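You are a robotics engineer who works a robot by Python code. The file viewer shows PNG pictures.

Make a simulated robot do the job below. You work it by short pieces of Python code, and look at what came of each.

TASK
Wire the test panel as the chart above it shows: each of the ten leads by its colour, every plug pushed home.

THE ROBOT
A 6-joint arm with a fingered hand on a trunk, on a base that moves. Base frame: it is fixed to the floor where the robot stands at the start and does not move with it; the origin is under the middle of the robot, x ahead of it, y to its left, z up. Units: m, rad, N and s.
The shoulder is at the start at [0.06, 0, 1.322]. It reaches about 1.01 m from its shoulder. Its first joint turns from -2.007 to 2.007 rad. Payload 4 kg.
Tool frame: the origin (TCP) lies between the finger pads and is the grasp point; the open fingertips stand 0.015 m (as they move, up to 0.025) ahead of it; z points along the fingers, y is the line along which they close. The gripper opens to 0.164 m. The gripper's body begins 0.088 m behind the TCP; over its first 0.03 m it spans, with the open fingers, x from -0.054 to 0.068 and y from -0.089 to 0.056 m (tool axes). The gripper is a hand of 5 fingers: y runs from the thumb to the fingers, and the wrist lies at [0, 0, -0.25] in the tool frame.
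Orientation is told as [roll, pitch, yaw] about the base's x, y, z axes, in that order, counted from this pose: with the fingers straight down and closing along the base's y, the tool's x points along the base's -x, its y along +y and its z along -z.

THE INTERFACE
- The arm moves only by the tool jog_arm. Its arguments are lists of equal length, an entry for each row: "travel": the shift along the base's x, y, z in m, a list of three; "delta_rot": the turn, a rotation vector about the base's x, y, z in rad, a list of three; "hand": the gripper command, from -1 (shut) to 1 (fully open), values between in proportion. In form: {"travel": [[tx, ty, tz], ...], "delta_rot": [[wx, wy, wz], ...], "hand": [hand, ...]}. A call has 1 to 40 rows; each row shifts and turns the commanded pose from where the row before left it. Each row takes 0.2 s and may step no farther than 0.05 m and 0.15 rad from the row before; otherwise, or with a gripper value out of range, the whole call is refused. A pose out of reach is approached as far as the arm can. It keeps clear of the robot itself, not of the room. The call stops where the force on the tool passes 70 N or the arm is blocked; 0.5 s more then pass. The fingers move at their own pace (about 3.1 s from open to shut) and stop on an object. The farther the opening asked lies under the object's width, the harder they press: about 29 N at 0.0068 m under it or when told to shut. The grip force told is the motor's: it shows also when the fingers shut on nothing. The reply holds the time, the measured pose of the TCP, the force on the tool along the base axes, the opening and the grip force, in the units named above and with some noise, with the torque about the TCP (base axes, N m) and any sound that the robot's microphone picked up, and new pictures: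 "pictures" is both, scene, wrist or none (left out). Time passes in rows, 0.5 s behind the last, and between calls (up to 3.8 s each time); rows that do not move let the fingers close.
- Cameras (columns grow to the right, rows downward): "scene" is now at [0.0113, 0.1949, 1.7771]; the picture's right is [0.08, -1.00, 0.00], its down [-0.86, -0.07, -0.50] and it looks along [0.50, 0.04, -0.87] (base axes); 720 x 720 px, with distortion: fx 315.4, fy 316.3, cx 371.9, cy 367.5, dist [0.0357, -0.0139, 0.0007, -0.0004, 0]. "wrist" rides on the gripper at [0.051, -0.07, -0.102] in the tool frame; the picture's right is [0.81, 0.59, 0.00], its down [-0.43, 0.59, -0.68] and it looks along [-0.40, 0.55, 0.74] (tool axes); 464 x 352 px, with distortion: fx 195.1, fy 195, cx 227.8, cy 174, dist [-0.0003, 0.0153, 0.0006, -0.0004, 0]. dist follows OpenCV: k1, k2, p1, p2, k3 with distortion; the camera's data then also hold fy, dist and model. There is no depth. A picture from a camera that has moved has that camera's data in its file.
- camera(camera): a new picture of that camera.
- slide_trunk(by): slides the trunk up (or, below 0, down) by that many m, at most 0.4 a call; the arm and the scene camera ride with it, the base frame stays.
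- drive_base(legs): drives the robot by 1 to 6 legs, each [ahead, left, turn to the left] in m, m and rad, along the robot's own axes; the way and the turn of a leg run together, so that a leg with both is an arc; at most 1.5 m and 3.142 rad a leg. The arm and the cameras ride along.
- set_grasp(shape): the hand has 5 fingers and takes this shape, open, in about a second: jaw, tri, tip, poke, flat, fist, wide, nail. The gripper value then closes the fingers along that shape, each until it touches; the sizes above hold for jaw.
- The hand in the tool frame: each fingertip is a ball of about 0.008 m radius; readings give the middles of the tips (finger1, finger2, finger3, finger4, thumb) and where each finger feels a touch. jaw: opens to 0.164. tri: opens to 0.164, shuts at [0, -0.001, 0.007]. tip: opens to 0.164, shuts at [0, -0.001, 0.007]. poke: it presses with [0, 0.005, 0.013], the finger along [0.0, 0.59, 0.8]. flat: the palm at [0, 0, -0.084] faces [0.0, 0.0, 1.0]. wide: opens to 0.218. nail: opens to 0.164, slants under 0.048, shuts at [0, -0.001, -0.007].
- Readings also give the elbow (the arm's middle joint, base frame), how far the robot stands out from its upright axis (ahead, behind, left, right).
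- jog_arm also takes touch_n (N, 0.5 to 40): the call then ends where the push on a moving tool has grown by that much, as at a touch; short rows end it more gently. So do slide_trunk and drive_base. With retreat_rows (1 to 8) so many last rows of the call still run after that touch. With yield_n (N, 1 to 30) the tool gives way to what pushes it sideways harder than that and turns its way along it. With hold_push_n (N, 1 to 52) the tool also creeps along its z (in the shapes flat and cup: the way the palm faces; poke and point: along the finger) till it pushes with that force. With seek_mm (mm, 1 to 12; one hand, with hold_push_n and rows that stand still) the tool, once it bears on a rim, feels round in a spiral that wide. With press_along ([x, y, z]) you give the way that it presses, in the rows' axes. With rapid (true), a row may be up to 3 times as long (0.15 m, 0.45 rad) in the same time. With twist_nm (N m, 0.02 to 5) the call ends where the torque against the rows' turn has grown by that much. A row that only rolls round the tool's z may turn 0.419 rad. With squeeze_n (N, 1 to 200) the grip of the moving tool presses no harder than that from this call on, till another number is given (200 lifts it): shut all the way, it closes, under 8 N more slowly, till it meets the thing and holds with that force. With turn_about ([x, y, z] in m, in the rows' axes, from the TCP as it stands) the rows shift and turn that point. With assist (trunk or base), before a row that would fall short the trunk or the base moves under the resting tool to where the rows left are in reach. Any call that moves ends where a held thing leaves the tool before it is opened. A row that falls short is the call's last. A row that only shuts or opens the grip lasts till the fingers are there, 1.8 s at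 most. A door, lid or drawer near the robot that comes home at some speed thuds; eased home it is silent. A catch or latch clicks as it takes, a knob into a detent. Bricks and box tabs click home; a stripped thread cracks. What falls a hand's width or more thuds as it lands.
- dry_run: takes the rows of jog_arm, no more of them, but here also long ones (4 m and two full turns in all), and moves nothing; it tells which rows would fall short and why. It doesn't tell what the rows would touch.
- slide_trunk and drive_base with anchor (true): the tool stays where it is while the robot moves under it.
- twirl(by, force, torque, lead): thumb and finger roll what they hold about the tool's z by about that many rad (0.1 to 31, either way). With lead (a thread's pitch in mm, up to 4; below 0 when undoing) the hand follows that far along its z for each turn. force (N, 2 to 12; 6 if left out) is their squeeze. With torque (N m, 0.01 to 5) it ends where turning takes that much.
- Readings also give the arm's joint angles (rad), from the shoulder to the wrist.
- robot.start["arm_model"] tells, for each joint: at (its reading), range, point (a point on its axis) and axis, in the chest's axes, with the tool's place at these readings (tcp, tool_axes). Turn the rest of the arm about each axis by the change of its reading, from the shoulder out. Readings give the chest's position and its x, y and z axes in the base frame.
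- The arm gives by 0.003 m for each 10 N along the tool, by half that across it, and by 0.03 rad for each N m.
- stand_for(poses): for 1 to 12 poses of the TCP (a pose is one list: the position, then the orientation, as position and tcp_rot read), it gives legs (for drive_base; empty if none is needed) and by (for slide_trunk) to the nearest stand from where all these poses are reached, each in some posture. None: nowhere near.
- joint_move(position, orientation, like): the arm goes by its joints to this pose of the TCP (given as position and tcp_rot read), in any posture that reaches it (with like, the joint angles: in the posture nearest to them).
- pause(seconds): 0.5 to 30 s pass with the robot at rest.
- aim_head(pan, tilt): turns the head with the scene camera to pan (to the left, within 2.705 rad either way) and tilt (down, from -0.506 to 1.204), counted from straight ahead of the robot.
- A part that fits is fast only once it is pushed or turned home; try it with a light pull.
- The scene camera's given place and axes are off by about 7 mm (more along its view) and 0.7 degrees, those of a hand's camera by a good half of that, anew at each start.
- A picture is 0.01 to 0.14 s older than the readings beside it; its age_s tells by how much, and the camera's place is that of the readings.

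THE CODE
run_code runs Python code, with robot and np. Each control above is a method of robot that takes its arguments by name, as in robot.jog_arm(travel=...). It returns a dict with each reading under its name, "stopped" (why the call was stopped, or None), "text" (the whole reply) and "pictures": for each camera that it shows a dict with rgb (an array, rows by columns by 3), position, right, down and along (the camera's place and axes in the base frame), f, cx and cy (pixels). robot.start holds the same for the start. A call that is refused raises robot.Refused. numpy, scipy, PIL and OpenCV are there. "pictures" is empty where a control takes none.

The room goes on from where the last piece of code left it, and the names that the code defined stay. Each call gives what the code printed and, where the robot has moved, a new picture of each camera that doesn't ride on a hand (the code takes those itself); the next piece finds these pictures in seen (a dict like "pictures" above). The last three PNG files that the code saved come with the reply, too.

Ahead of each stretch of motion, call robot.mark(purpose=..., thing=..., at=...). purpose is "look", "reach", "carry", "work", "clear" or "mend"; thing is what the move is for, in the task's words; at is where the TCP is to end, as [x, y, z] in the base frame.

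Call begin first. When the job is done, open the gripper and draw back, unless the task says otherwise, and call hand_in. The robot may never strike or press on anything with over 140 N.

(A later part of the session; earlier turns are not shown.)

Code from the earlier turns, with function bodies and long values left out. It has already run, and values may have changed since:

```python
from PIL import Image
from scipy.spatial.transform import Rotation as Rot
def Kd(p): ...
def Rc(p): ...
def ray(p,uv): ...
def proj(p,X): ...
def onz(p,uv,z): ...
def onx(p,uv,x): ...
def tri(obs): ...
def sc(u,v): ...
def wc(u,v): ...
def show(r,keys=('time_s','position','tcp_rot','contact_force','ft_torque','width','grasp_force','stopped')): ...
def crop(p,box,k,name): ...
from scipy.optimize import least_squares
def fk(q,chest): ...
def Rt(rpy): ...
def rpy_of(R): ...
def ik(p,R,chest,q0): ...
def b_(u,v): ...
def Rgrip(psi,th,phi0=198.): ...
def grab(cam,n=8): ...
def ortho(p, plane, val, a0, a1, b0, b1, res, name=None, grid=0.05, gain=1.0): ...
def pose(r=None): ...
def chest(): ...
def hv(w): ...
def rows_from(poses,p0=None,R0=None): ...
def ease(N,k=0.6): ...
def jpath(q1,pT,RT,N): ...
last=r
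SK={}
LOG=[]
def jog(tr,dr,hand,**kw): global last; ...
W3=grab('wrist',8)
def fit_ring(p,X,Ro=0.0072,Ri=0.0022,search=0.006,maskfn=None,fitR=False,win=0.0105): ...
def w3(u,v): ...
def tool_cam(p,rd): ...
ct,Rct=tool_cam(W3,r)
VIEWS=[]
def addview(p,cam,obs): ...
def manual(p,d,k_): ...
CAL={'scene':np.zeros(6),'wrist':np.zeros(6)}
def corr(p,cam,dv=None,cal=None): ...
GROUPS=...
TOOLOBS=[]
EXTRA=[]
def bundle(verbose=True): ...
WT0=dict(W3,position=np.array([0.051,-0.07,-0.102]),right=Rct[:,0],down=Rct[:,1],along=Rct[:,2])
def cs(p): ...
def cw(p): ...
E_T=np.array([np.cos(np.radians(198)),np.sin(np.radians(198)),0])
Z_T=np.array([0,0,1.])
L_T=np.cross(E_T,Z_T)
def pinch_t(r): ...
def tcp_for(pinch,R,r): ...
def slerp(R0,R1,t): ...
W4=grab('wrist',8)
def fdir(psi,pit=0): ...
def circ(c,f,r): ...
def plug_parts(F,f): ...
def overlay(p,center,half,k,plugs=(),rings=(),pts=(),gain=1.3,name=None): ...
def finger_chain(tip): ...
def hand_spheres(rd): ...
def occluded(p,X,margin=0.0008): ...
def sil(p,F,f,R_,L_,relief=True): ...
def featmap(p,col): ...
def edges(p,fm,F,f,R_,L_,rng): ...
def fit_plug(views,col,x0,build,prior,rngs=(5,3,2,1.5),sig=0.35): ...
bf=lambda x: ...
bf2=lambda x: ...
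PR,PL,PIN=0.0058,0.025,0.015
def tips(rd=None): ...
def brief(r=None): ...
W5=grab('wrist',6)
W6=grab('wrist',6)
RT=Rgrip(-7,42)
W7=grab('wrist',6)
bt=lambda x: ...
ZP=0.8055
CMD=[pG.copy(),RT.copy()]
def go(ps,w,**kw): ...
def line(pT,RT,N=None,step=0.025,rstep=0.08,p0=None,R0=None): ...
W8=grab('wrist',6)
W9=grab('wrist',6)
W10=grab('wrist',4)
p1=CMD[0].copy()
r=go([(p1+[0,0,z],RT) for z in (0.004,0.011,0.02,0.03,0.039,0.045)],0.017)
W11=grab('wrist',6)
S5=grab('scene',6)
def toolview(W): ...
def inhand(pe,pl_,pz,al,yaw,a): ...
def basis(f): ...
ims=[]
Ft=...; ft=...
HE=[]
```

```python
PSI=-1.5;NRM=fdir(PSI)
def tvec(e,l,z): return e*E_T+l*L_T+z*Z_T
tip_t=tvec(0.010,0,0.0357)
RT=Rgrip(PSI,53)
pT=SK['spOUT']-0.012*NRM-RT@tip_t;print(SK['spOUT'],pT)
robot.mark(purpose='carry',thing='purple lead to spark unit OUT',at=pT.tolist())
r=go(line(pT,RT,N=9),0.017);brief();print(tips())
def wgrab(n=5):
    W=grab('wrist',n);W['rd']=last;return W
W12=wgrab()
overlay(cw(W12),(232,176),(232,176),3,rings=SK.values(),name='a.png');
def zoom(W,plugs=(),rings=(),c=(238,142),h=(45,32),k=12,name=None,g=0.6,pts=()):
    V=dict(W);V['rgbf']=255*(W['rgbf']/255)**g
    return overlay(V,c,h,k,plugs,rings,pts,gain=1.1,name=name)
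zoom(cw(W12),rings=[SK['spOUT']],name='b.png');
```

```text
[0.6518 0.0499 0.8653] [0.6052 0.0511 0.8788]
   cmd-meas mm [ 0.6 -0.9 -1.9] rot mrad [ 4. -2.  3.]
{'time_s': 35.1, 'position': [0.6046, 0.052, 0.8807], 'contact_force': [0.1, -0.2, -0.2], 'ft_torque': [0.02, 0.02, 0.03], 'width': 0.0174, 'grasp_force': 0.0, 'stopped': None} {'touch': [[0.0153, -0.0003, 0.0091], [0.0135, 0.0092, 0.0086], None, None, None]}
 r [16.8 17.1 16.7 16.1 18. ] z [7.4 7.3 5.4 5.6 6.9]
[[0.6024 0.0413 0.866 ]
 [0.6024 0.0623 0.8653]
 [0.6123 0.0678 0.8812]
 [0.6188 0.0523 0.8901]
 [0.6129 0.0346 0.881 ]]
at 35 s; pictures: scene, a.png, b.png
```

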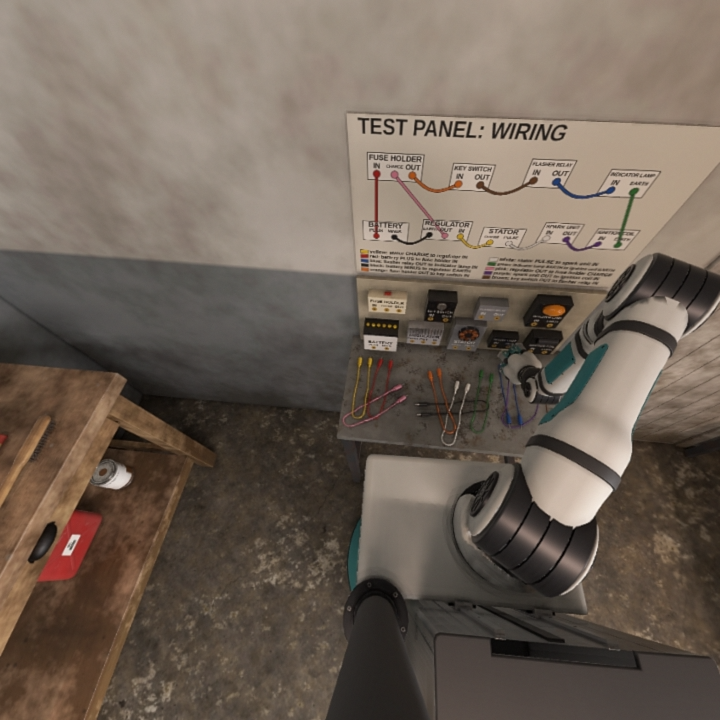

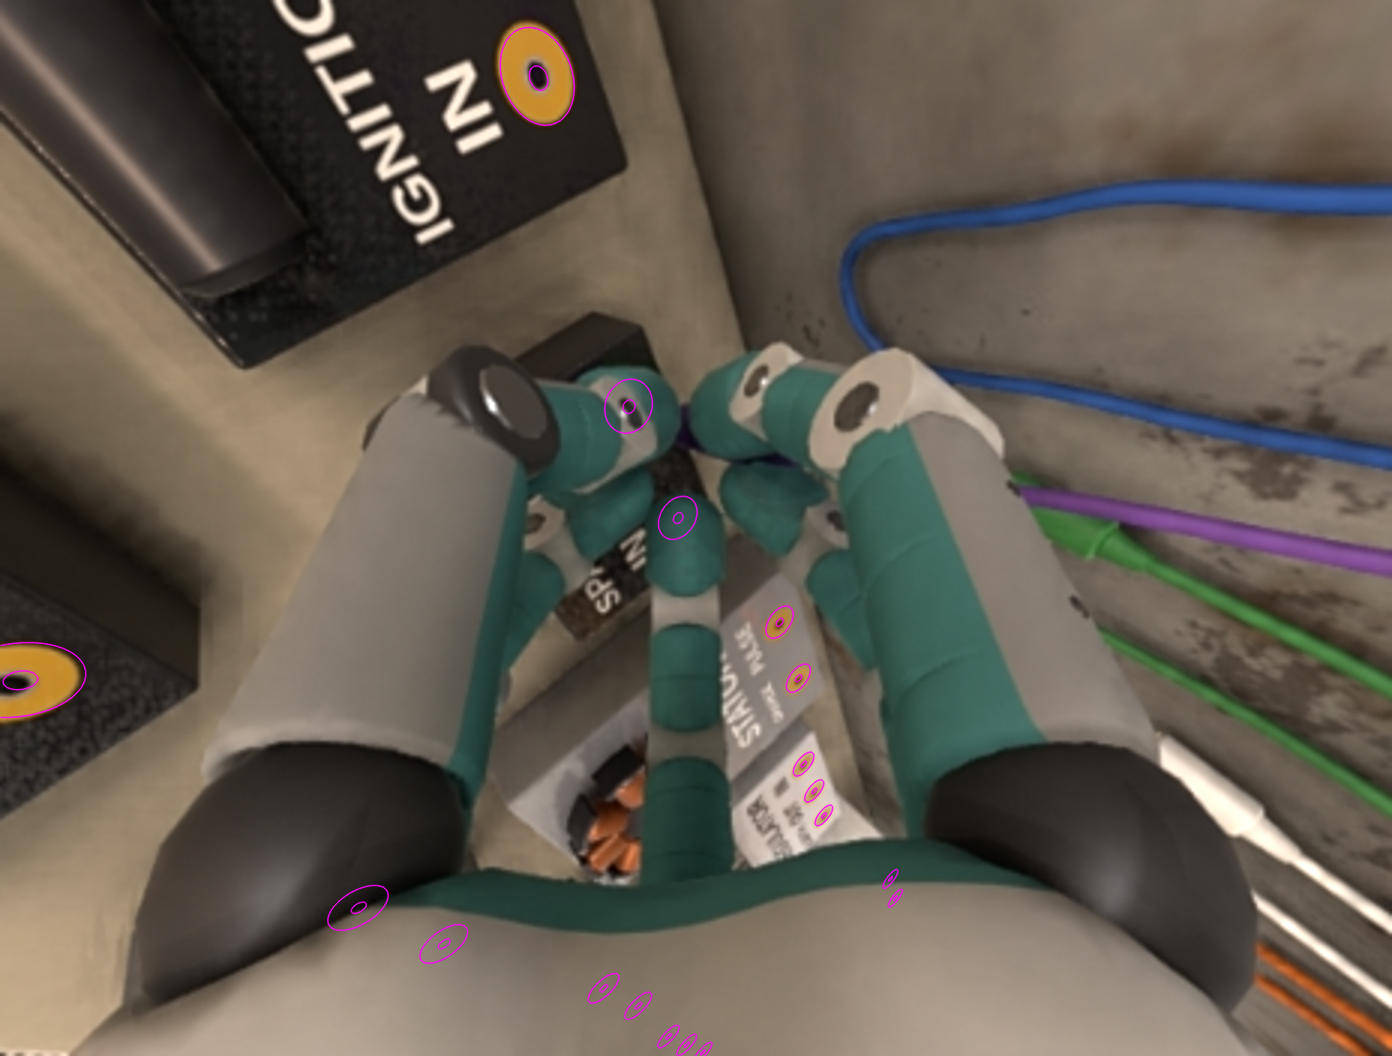

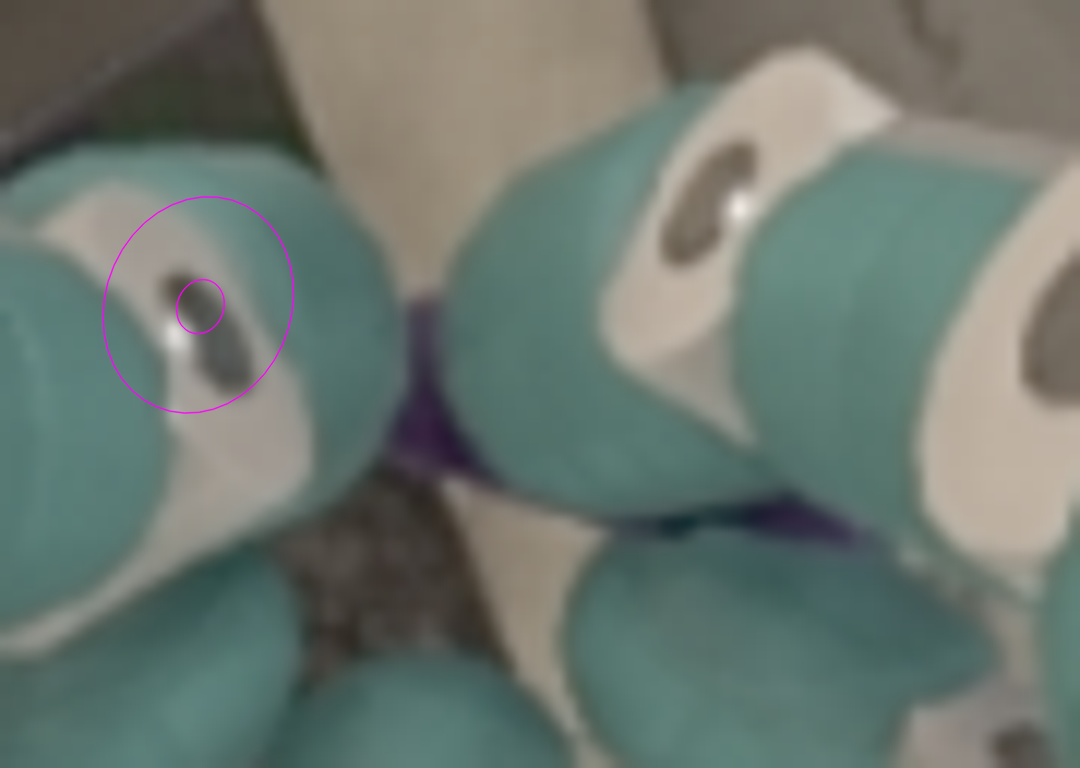

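```python
def sock_obs(W,names=None,maxrms=7,verbose=False,skip=()):
    p=cw(W);ob={}
    for k in (names or SK):
        if k in skip: continue
        X=SK[k];v=X-p['position']
        if v@p['along']<0.03 or np.linalg.norm(v)>0.45: continue
        uv=proj(p,X)
        if not(3<uv[0]<461 and 3<uv[1]<275): continue
        if v[0]/np.linalg.norm(v)<0.3: continue
        if occluded(p,circ(X,np.array([1.,0,0]),0.009),0.002).any(): continue
        o=fit_ring(p,X,Ro=0.008,Ri=0.002,search=0.003)
        if o is None: continue
        if verbose: print(k,np.round(o[0]-uv,1),round(o[2],1),o[3])
        if o[2]<maxrms and np.linalg.norm(o[1]-X)<0.006: ob[k]=(o[0],0.2 if o[2]<4.5 else 0.35)
    return ob
for W in (W11,W12): 
    ob=sock_obs(W,maxrms=10,verbose=True);addview(W,'wrist',ob)
import inspect
src='''
def bundle(verbose=True):
    names=list(SK);nv=len(VIEWS)
    def un(x): return {'scene':x[:6],'wrist':x[6:12]},x[12:12+6*nv].reshape(nv,6),dict(zip(names,x[12+6*nv:-1].reshape(-1,3))),x[-1]
    def f(x,det=False):
        cal,dv,X,yaw=un(x);res=[cal['scene']/[.004,.004,.007,.008,.008,.008],cal['wrist']/[.002,.002,.004,.005,.005,.005],(dv/[.0008,.0008,.0008,.0012,.0012,.0012]).ravel(),[(yaw+0.017)/0.01]];D=[]
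        for V,d in zip(VIEWS,dv):
            ks=list(V['obs']);q=corr(V['p'],V['cam'],d,cal[V['cam']])
            e=proj(q,np.array([X[k] for k in ks]))-np.array([V['obs'][k][0] for k in ks]);D.append(dict(zip(ks,np.round(e,1).tolist())))
            res.append((e/np.array([V['obs'][k][1] for k in ks])[:,None]).ravel())
        for g in GROUPS:
            for k in g[1:]:
                d=X[k]-X[g[0]];res.append([(d[0]+yaw*d[1])/.0001,d[2]/.0001,(abs(d[1])-(0.046 if len(g)==2 else 0.038*g.index(k)))/.0002])
        for pt,Xt,uv,sg in TOOLOBS: res.append((proj(corr(pt,'wrist',None,cal['wrist']),Xt)-uv)/sg)
        for k,ax,val,sg in EXTRA: res.append([(X[k][ax]-val)/sg])
        return D if det else np.concatenate(res)
    x0=np.r_[CAL['scene'],CAL['wrist'],np.concatenate([V.get('dv',np.zeros(6)) for V in VIEWS]),np.concatenate([SK[k] for k in names]),0]
    o=least_squares(f,x0,loss='soft_l1',f_scale=2,x_scale=0.002,max_nfev=25)
    cal,dv,X,yaw=un(o.x);CAL.update(cal);SK.update(X)
    for V,d in zip(VIEWS,dv): V['dv']=d
    sd=np.sqrt(np.diag(np.linalg.inv(o.jac.T@o.jac)));sdX=un(sd)[2]
    print('cal',cal,'yaw',yaw,'cost',o.cost,len(o.fun),'sd wrist',sd[6:12]*1e3)
    if verbose:
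        print(dv*1e3)
        for k in names: print(k,SK[k],sdX[k]*1e3)
        for D in f(o.x,True): print({k:v for k,v in D.items() if np.abs(v).max()>0.55})
'''
exec(src);bundle()
Rm=Rot.from_matrix([h[1] for h in HE]).mean().as_matrix();print(np.mean([h[0] for h in HE],0))
WT0.update(right=Rm[:,0],down=Rm[:,1],along=Rm[:,2])
ims=[]
for al,pe,pz,a in ((43,-0.0155,0.0095,0.022),(46,-0.0165,0.010,0.022)):
    ims.append(zoom(toolview(W12),[inhand(pe,0,pz,al,0,a)],k=8))
    print(inhand(pe,0,pz,al,0,a+PIN)[0]@np.stack([E_T,L_T,Z_T],1))
Image.fromarray(np.hstack(ims)).save('a.png')
```

```text
lampE [ 0.8 -1.2] 6.1 [0.6561]
lampIN [-2.6  1.1] 8.5 [0.739]
regE [-0.2  0.5] 7.3 [0.5432]
regOUT [-0.2  0.8] 9.8 [0.5044]
regIN [-0.3  0.5] 6.2 [0.5983]
stCH [-0.1  0.7] 2.7 [0.7276]
stPU [-0.2  0.7] 3.4 [0.694]
coilIN [-0.5 -1.2] 9.0 [0.7206]
cal {'scene': array([0.0002, 0.0026, 0.0095, 0.0013, 0.0001, 0.0089]), 'wrist': array([-0.0007,  0.0007, -0.0011,  0.0044,  0.0018,  0.0008])} yaw -0.03164528410426074 cost 35.48831590501456 308 sd wrist [0.5916 0.6279 2.438  2.1662 2.0861 2.0888]
[[-0.105   0.0654 -0.0409  0.3275 -0.0718  0.2907]
 [ 0.0751  0.0281  0.0525 -0.1594  0.0819 -0.1472]
 [ 0.0371  0.0062  0.0912 -0.1354 -0.0081  0.0333]
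 [ 0.6404  0.0273 -0.4881 -0.0543  0.1059  0.4525]
 [-0.0866 -0.1387 -0.1428  0.2397 -0.0652  0.2618]
 [ 0.0423  0.0825 -0.1448  0.1957  0.1909 -0.4548]
 [-0.5289 -0.0693  0.1849 -0.2631 -0.2657  0.3791]
 [-0.139   0.5518 -0.3352 -0.2332 -0.167  -0.1666]
 [ 0.1803 -0.3348  0.9498  0.3344  0.3912 -0.4492]]
fuseIN [0.662  0.5075 1.0138] [2.183  1.9014 2.1778]
fuseCH [0.6608 0.4695 1.0138] [2.1604 1.9039 2.1786]
fuseOUT [0.6596 0.4315 1.0138] [2.1473 1.8992 2.1783]
keyIN [0.6459 0.3331 1.0002] [1.6242 1.813  1.2661]
keyOUT [0.6445 0.2872 1.0002] [1.6154 1.8083 1.2626]
flIN [0.6493 0.1831 1.0154] [1.4384 1.7936 0.9405]
flOUT [0.6478 0.1371 1.0154] [1.4527 1.7935 0.9392]
lampIN [0.6443 0.0233 1.0007] [1.5333 1.8088 0.9286]
lampE [ 0.6429 -0.0227  1.0008] [1.5635 1.8069 0.9279]
batP [0.6328 0.5081 0.8411] [1.8592 1.9175 1.7106]
batM [0.6313 0.4621 0.841 ] [1.845  1.909  1.7104]
regE [0.6594 0.3742 0.857 ] [1.6277 1.8703 1.0793]
regOUT [0.6582 0.3361 0.857 ] [1.6193 1.8737 1.0807]
regIN [0.6569 0.2983 0.8569] [1.6246 1.8698 1.0785]
stCH [0.6527 0.2225 0.8432] [1.6681 1.8532 0.9494]
stPU [0.6512 0.1765 0.8432] [1.683  1.8511 0.9478]
spIN [0.6529 0.0957 0.8654] [1.7158 1.8289 0.8904]
spOUT [0.6515 0.0497 0.8654] [1.7419 1.8268 0.8896]
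coilIN [ 0.6452 -0.0273  0.8556] [1.8828 1.8497 0.9543]
coilE [ 0.6438 -0.0733  0.8556] [1.9176 1.8589 0.9579]
{'regOUT': [-0.6, 0.3], 'regIN': [0.2, -0.9]}
{'batP': [-0.1, 0.7]}
{}
{'batP': [-1.1, -0.2]}
{}
{'batP': [2.3, -0.5]}
{}
{}
{}
[ 0.0515 -0.0699 -0.1018]
[0.0116 0.     0.0347]
[ 0.0092 -0.      0.0366]
at 35 s; pictures: a.png
```

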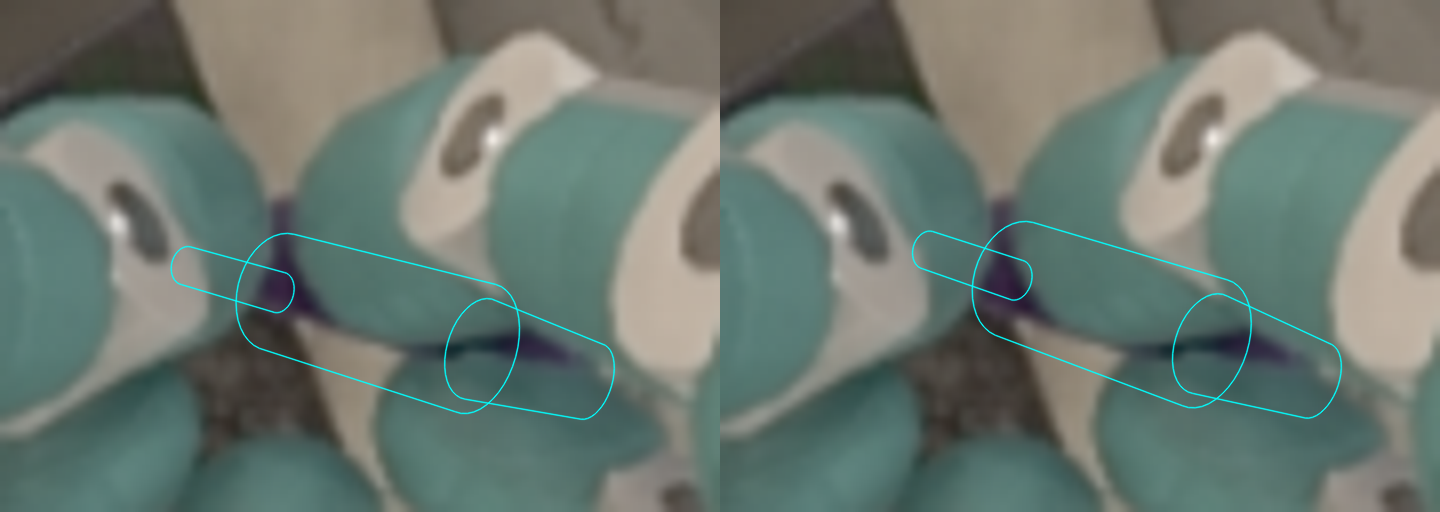

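```python
ims=[]
ELZ=np.stack([E_T,L_T,Z_T],1)
for al,pe,pl_,pz,a in ((43,-0.018,-0.001,0.012,0.022),(43,-0.0175,-0.002,0.0115,0.023),(47,-0.018,-0.001,0.012,0.022),(40,-0.0185,-0.001,0.0125,0.023)):
    F_,f_=inhand(pe,pl_,pz,al,0,a)
    ims.append(zoom(toolview(W12),[(F_,f_)],k=8))
    print((F_+PIN*f_)@ELZ)
Image.fromarray(np.vstack([np.hstack(ims[:2]),np.hstack(ims[2:])])).save('a.png')
ims=[zoom(toolview(W),k=14,c=(240,143),h=(26,16),g=0.45) for W in (W9,W10,W11,W12)]
Image.fromarray(np.vstack([np.hstack(ims[:2]),np.hstack(ims[2:])])).save('b.png')
```

```text
[ 0.0091 -0.001   0.0372]
[ 0.0103 -0.002   0.0374]
[ 0.0072 -0.001   0.0391]
[ 0.0106 -0.001   0.0369]
at 35 s; pictures: a.png, b.png
```

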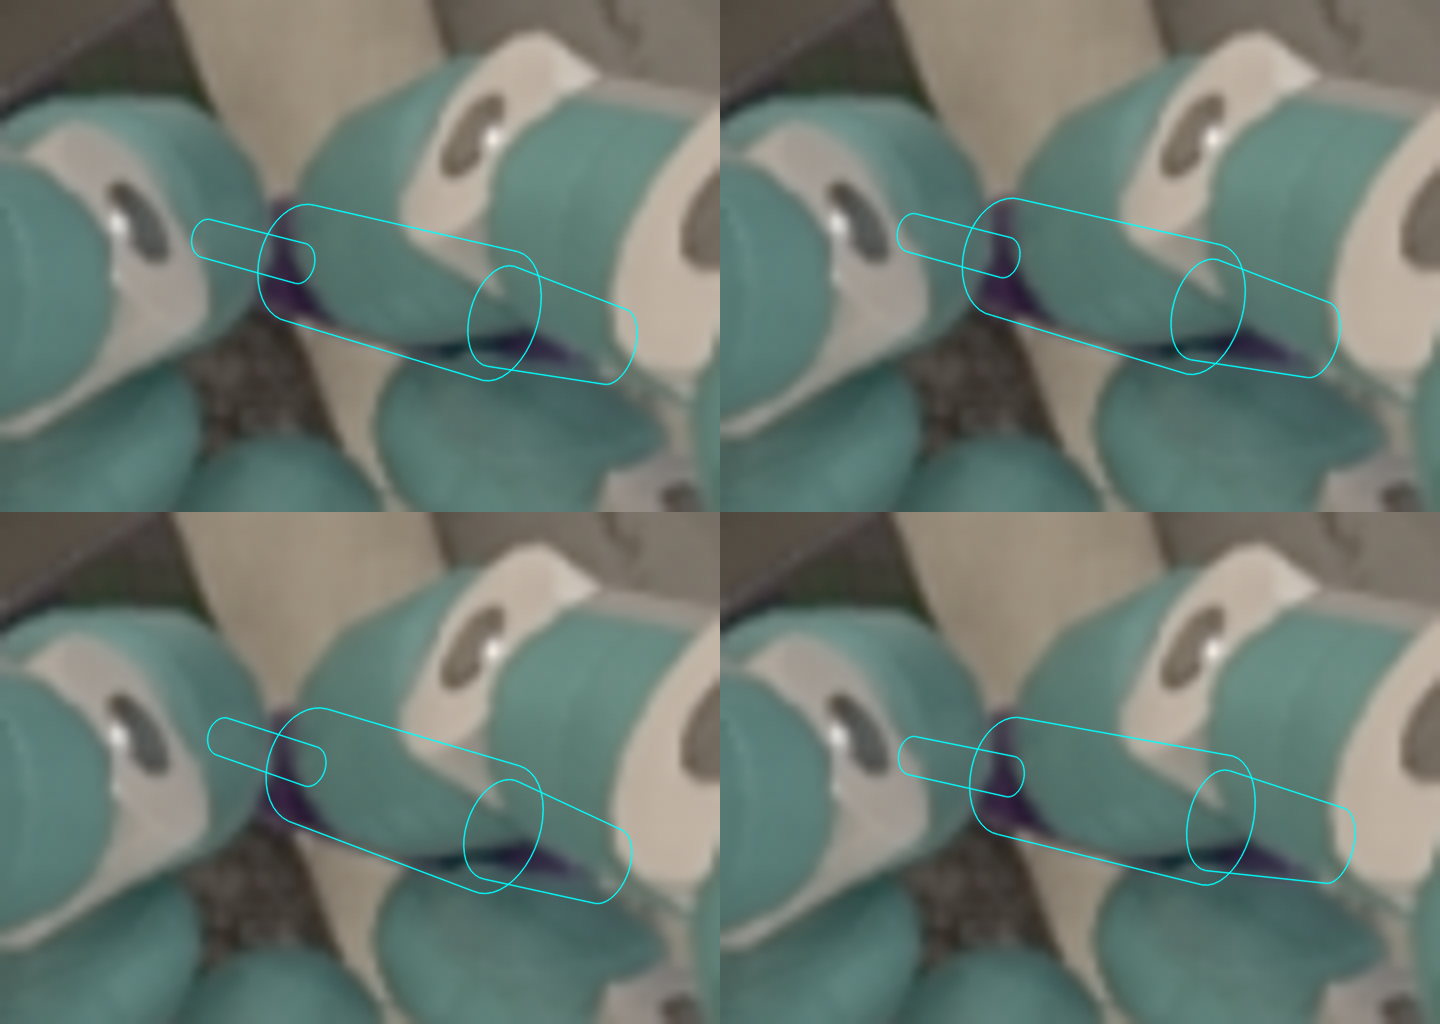

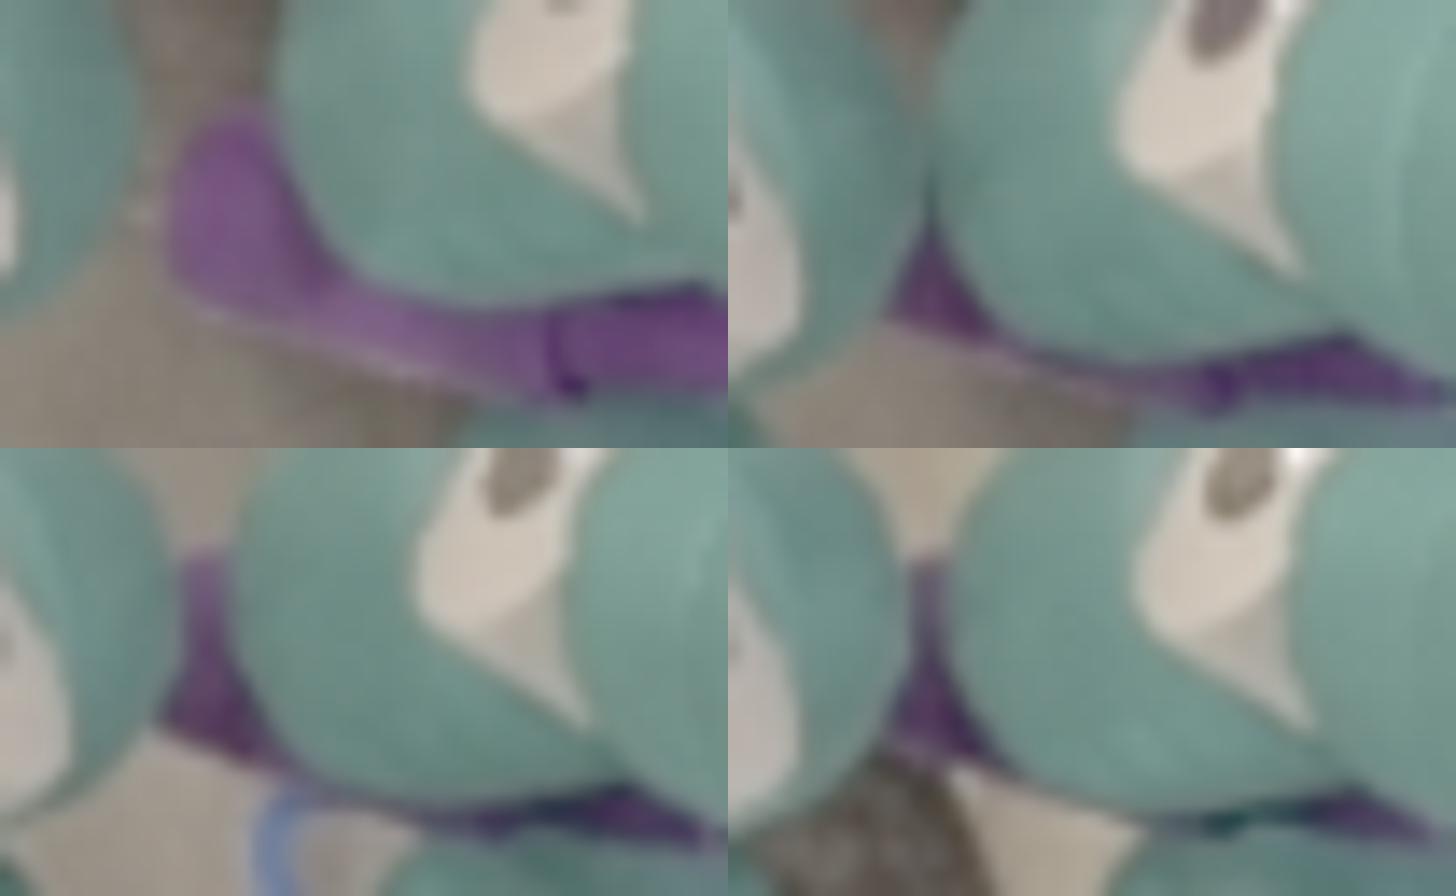

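```python
def refine(W,ob=None,verbose=True,**kw):
    if ob is None: ob=sock_obs(W,maxrms=10,**kw)
    ks=list(ob);sg=np.array([.0009]*3+[.0013]*3)
    def f(z):
        q=corr(W,'wrist',z*sg)
        if not ks: return z
        return np.r_[z,((proj(q,np.array([SK[k] for k in ks]))-np.array([ob[k][0] for k in ks]))/np.array([ob[k][1]*1.5 for k in ks])[:,None]).ravel()]
    o=least_squares(f,np.zeros(6),loss='soft_l1',f_scale=2);q=corr(W,'wrist',o.x*sg)
    if verbose: print('refine',ks,np.round(o.x*sg*1e3,1),'max res',np.abs(o.fun[6:]).max().round(1) if ks else None)
    W['ob']=ob;W['q']=q
    return q
def vtool(q):
    t=cw(WT0);R=Rc(q)@Rc(t).T;return q['position']-R@t['position'],R
q=refine(W12);P,R=vtool(q);print(P-CMD[0],Rot.from_matrix(R@CMD[1].T).as_rotvec())
tip_t=tvec(0.0107,-0.0015,0.038)
err=SK['spOUT']-(P+R@tip_t);print('tip to socket',err*1e3)
d0=err@NRM;lat=err-d0*NRM
p1=CMD[0]+lat+(d0-0.005)*NRM
robot.mark(purpose='work',thing='purple plug into spark unit OUT',at=(p1+0.008*NRM).tolist())
r=go([(CMD[0]+(p1-CMD[0])*0.6,RT),(p1,RT)]+[(p1+s_*NRM,RT) for s_ in np.arange(0.001,0.0101,0.001)],0.017,touch_n=2.0);brief()
W13=wgrab();q=refine(W13);P,R=vtool(q);print('tip to socket',(SK['spOUT']-(P+R@tip_t))*1e3,(CMD[0]-p1)*1e3)
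zoom(q,rings=[SK['spOUT']],pts=[P+R@tip_t],name='b.png');
```

```text
refine ['lampIN', 'regE', 'regOUT', 'regIN', 'stCH', 'stPU', 'coilIN'] [ 0.2 -0.3  0.9  0.3  0.3 -0.3] max res 0.4
[-0.0004  0.002   0.0005] [-0.003   0.0028 -0.003 ]
tip to socket [ 9.9072 -0.8456  0.4566]
   cmd-meas mm [ 1.5 -1.4  0.1] rot mrad [ 3. -4.  4.]
{'time_s': 38.0, 'position': [0.6187, 0.0515, 0.8792], 'contact_force': [-2.6, -0.6, -0.3], 'ft_torque': [0.01, 0.05, 0.01], 'width': 0.0171, 'grasp_force': 0.1, 'stopped': None} {'touch': [[0.0163, -0.0001, 0.01], [0.0128, 0.0091, 0.009], None, None, None]}
 r [16.4 17.1 16.7 16.1 18. ] z [7.5 7.3 5.4 5.6 6.9]
refine ['regOUT', 'regIN', 'stCH', 'stPU', 'coilIN'] [ 0.9  0.  -0.2 -0.1  0.7 -0.3] max res 0.5
tip to socket [-3.9153  0.4331 -0.1544] [ 9.9966 -0.2618  0.    ]
at 38 s; pictures: scene, b.png
```

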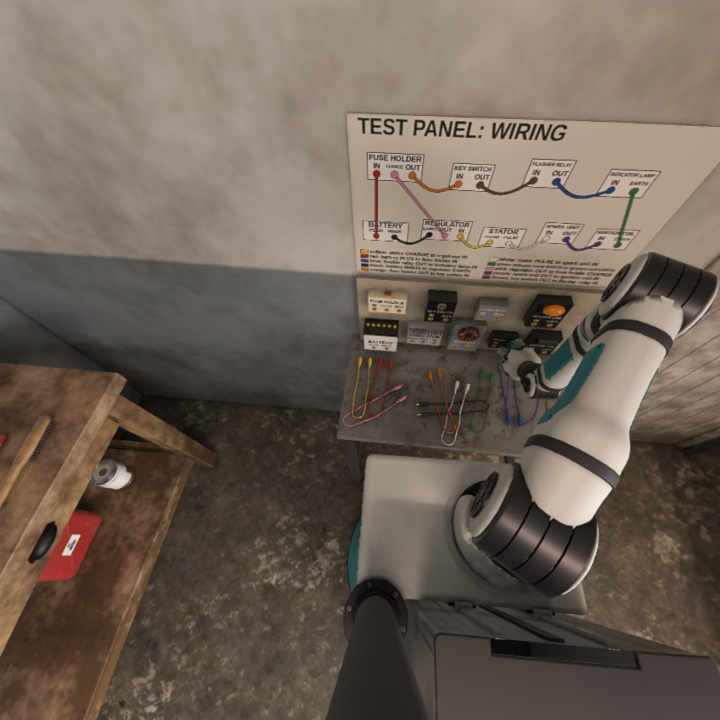

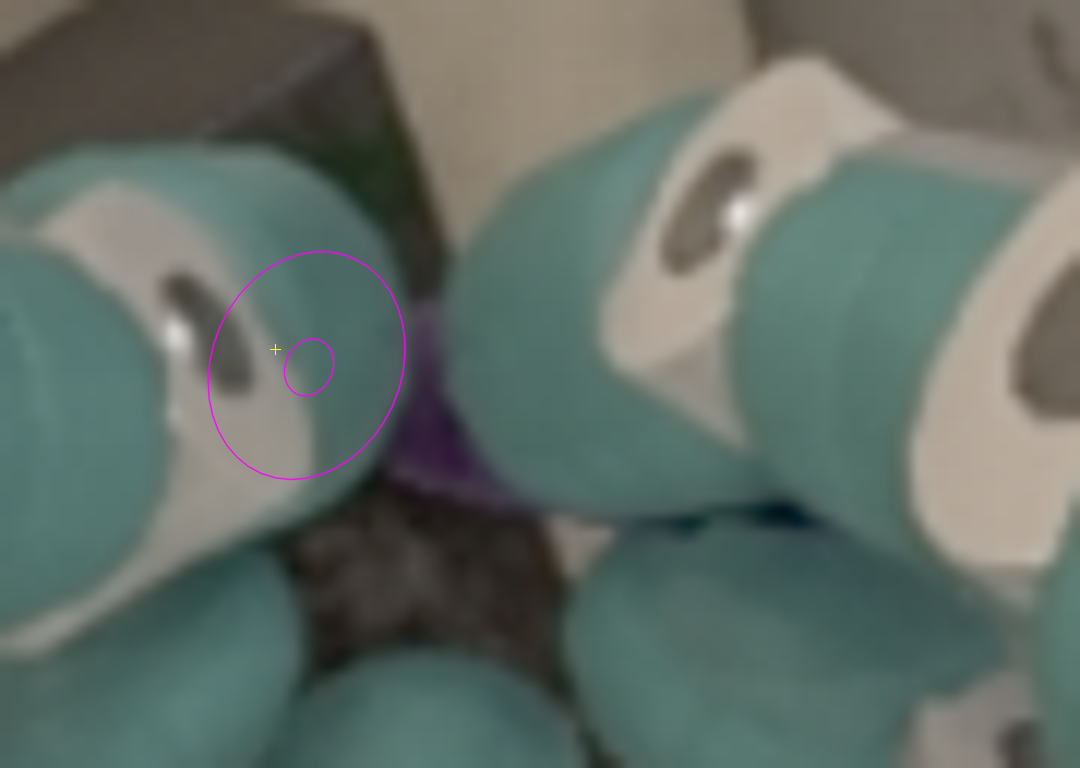

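```python
def arc(center_w,R0,p0,dth,N,shift=np.zeros(3),psi=None):
    """turn hand up by dth (deg) about a world point, plus a shift"""
    lat=np.cross([0,0,1.],fdir(PSI if psi is None else psi));out=[]
    for t in np.arange(1,N+1)/N:
        Q=Rot.from_rotvec(-lat*np.radians(dth)*t).as_matrix()
        out.append((center_w+Q@(p0-center_w)+shift*t,Q@R0))
    return out
PIV=tvec(-0.0155,0,0.0085)
ps=arc(CMD[0]+CMD[1]@PIV,CMD[1],CMD[0],0,5,shift=np.array([0,0,0.008]))
r=go(ps+[ps[-1]]*2,0.017);brief()
W14=wgrab();q=refine(W14);P,R=vtool(q);print('tip to socket',(SK['spOUT']-(P+R@tip_t))*1e3)
zoom(q,rings=[SK['spOUT']],pts=[P+R@tip_t],name='b.png');
```

```text
cmd-meas mm [ 0.7 -0.7 -0.3] rot mrad [ 3. -3.  3.]
{'time_s': 39.8, 'position': [0.6195, 0.0508, 0.8876], 'contact_force': [-1.6, 1.0, -1.7], 'ft_torque': [0.01, 0.08, 0.02], 'width': 0.0173, 'grasp_force': 0.0, 'stopped': None} {'mean force': [-1.49, 0.77, -0.87], 'touch': [[0.0158, 0.0004, 0.0119], [0.0123, 0.0097, 0.0124], None, None, None]}
 r [17.  17.1 16.7 16.1 18. ] z [6.9 7.3 5.4 5.6 6.9]
refine ['lampIN', 'coilIN'] [-0.3  0.6  0.7 -0.2  0.  -0.1] max res 0.2
tip to socket [-5.1192  1.1491 -6.3988]
at 40 s; pictures: scene, b.png
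```

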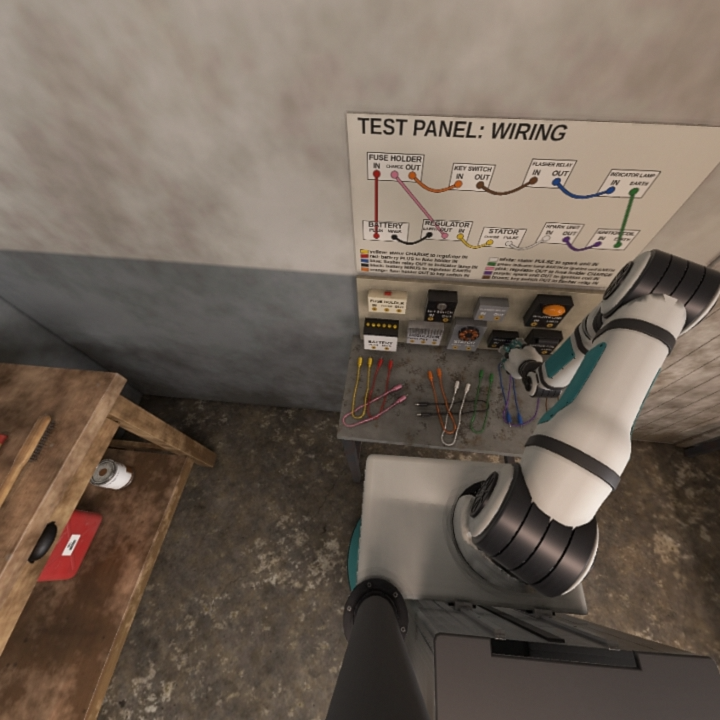

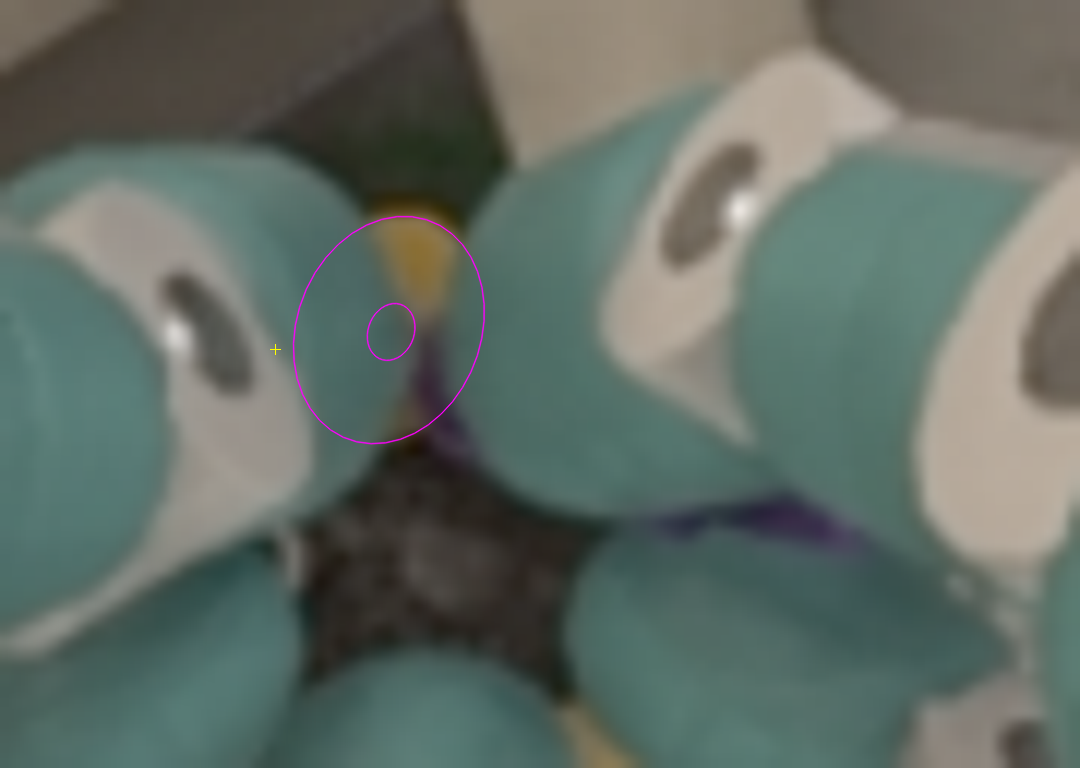

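```python
PIV=tvec(-0.015,0,0.010)
ps=arc(CMD[0]+CMD[1]@PIV,CMD[1],CMD[0],9,6,shift=0.004*NRM+[0,0.0005,-0.0012])
r=go(ps+[ps[-1]]*2,0.016,touch_n=8);brief()
W15=wgrab();q=refine(W15);P,R=vtool(q);print('socket in tool',(R.T@(SK['spOUT']-P))@ELZ*1e3)
zoom(q,rings=[SK['spOUT']],name='b.png');
```

```text
cmd-meas mm [ 0.8 -1.2 -0.2] rot mrad [-1. -4.  2.]
{'time_s': 42.1, 'position': [0.6205, 0.0518, 0.8862], 'contact_force': [-3.0, 0.8, -1.3], 'ft_torque': [-0.02, 0.11, 0.01], 'width': 0.0158, 'grasp_force': 0.0, 'stopped': None} {'mean force': [-3.01, 0.38, -0.94], 'touch': [[0.0161, -0.0001, 0.0108], [0.0119, 0.0104, 0.0129], None, None, None]}
 r [17.  17.1 16.7 15.7 16.1] z [6.9 7.3 5.4 7.2 7. ]
refine ['lampIN', 'coilIN'] [ 0.1  0.9  0.2 -0.2  0.1 -0.3] max res 0.3
socket in tool [-2.4964 -0.7349 38.0333]
at 42 s; pictures: scene, b.png
```

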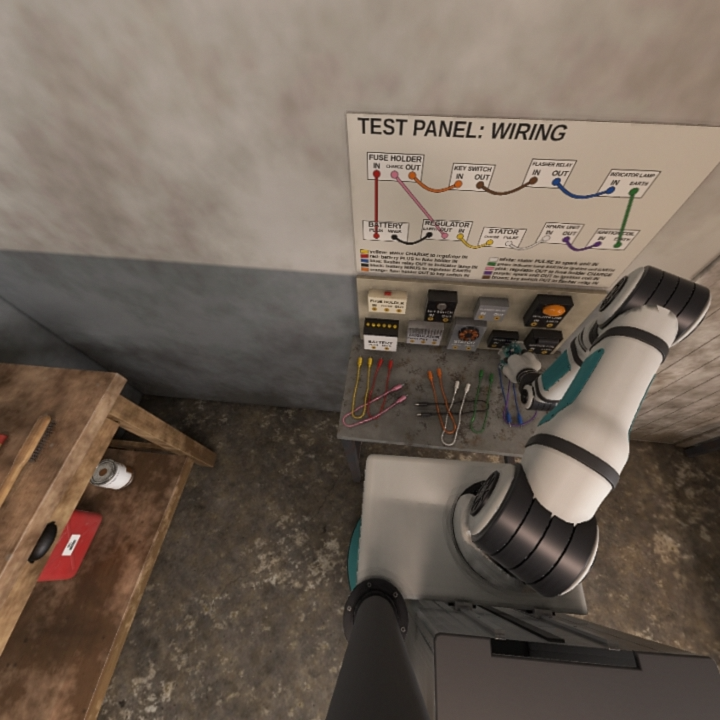

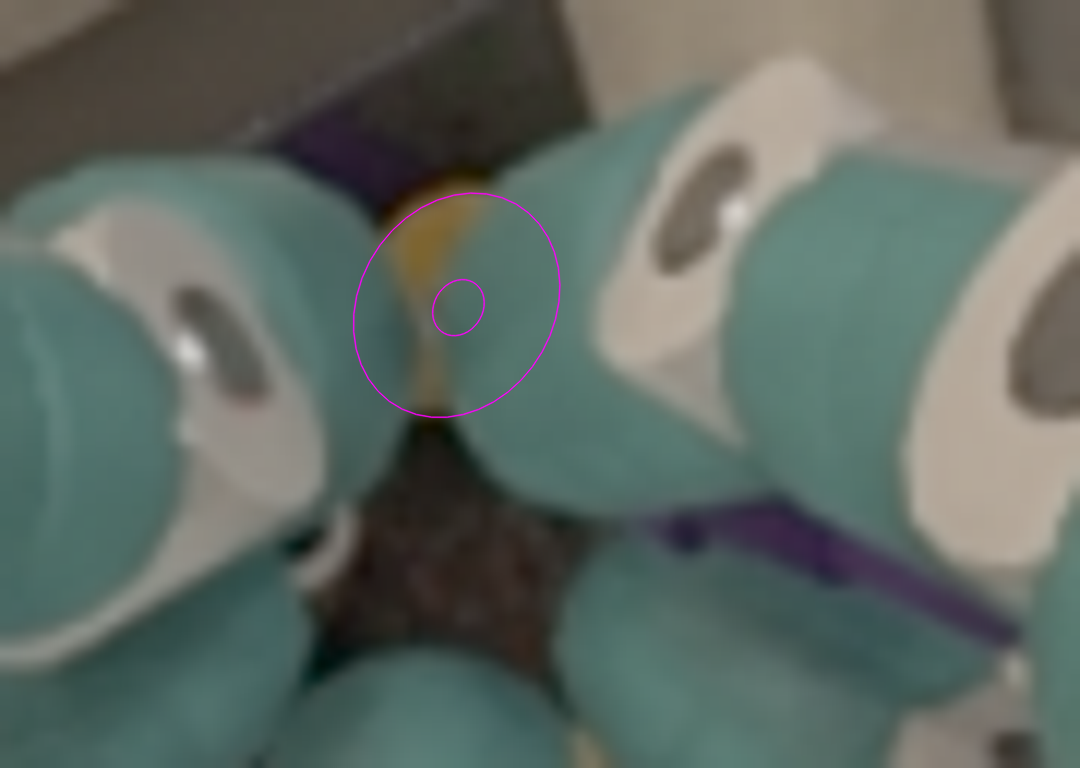

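```python
ims=[]
for W in (W14,W15):
  row=[]
  for gap in (0.008,0.012,0.015):
    row.append(zoom(W['q'],[(SK['spOUT']-gap*NRM,NRM)],k=7,c=(245,142),h=(34,26),g=0.5))
  ims.append(np.hstack(row))
Image.fromarray(np.vstack(ims)).save('a.png')
S6=grab('scene',6);crop(S6,(470,320,590,460),8,'b.png');
overlay(W15['q'],(232,176),(232,176),3,name='c.png');
```

```text
at 42 s; pictures: a.png, b.png, c.png
```

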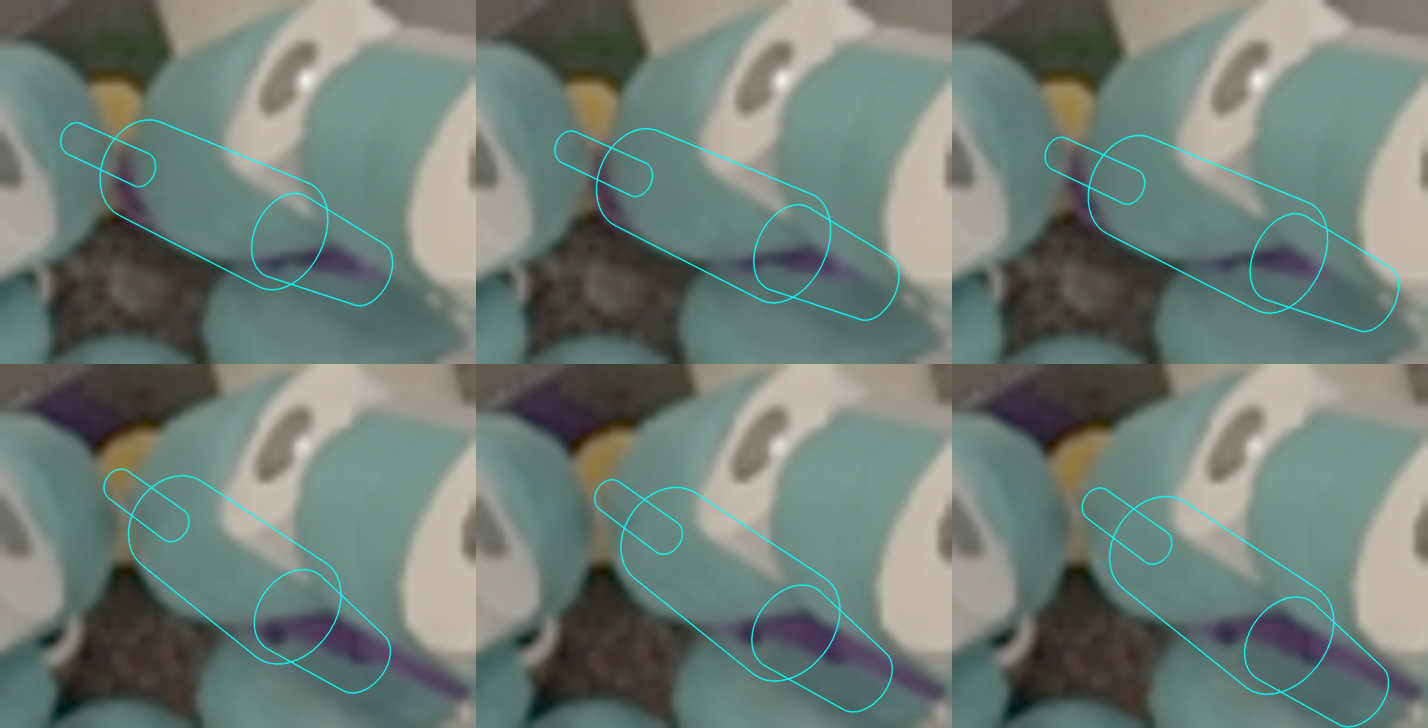

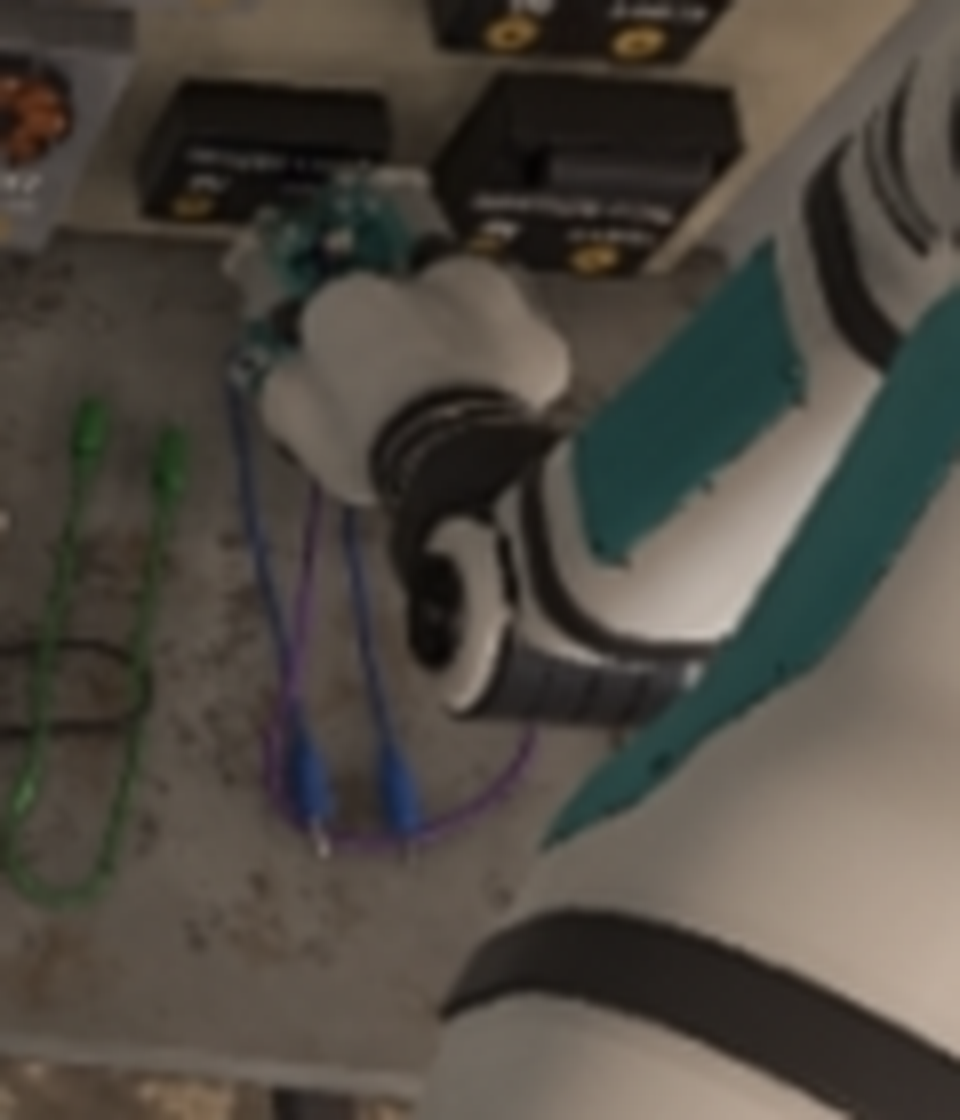

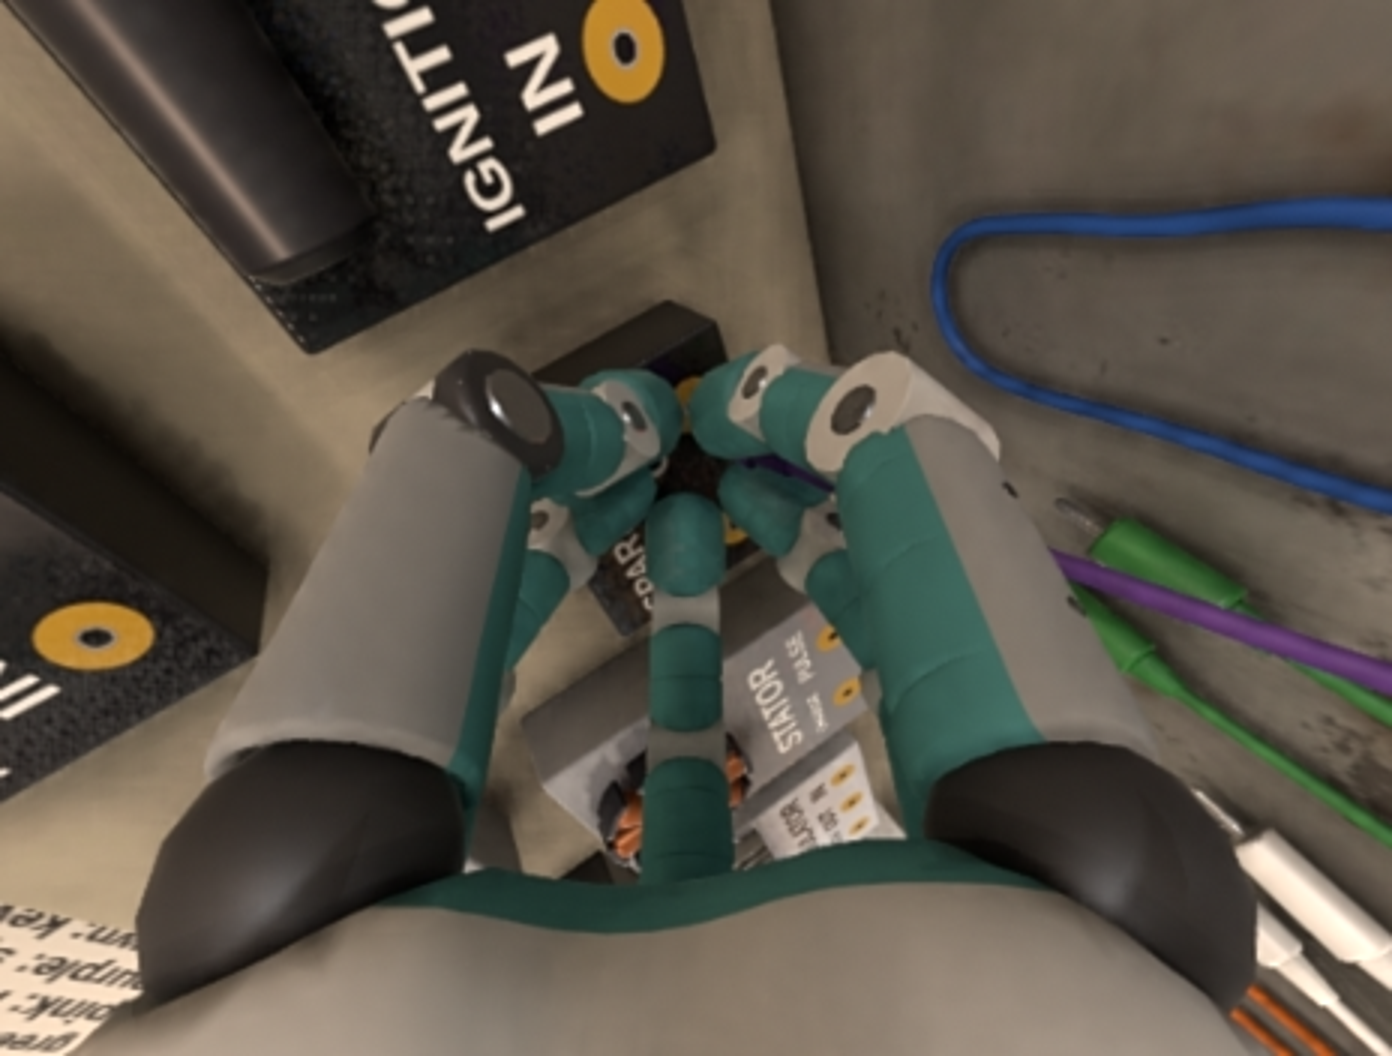

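```python
ps=arc(CMD[0]+CMD[1]@PIV,CMD[1],CMD[0],6,9,shift=0.009*NRM+[0,0.0,-0.0005])
r=go(ps+[ps[-1]]*2,0.015,touch_n=12);brief()
W16=wgrab();q=refine(W16);P,R=vtool(q);print('socket in tool',(R.T@(SK['spOUT']-P))@ELZ*1e3)
def gaps(W,k,gs=(0,0.003,0.006),name='a.png'):
    c=proj(W['q'],SK[k]-0.02*NRM)
    Image.fromarray(np.hstack([zoom(W['q'],[(SK[k]-gap*NRM,NRM)],k=7,c=c,h=(34,30),g=0.5) for gap in gs])).save(name)
gaps(W16,'spOUT');zoom(q,rings=[SK['spOUT']],name='b.png');
```

```text
cmd-meas mm [ 2.9 -1.  -0.7] rot mrad [ -1. -10.  -3.]
{'time_s': 44.4, 'position': [0.6256, 0.0514, 0.8859], 'contact_force': [-8.1, 1.6, -0.8], 'ft_torque': [0.0, 0.14, 0.0], 'width': 0.0157, 'grasp_force': 0.1, 'stopped': None} {'mean force': [-7.35, 1.29, -0.47], 'touch': [[0.0142, -0.0013, 0.0106], [0.0119, 0.0106, 0.0131], None, None, None]}
 r [15.4 17.1 15.6 15.7 16.1] z [5.6 7.3 6.1 7.2 7. ]
refine ['lampIN', 'coilIN'] [ 0.7  0.2  0.5  0.1  0.4 -0.3] max res 0.5
socket in tool [-7.9593 -1.7087 32.0176]
at 44 s; pictures: scene, a.png, b.png
```

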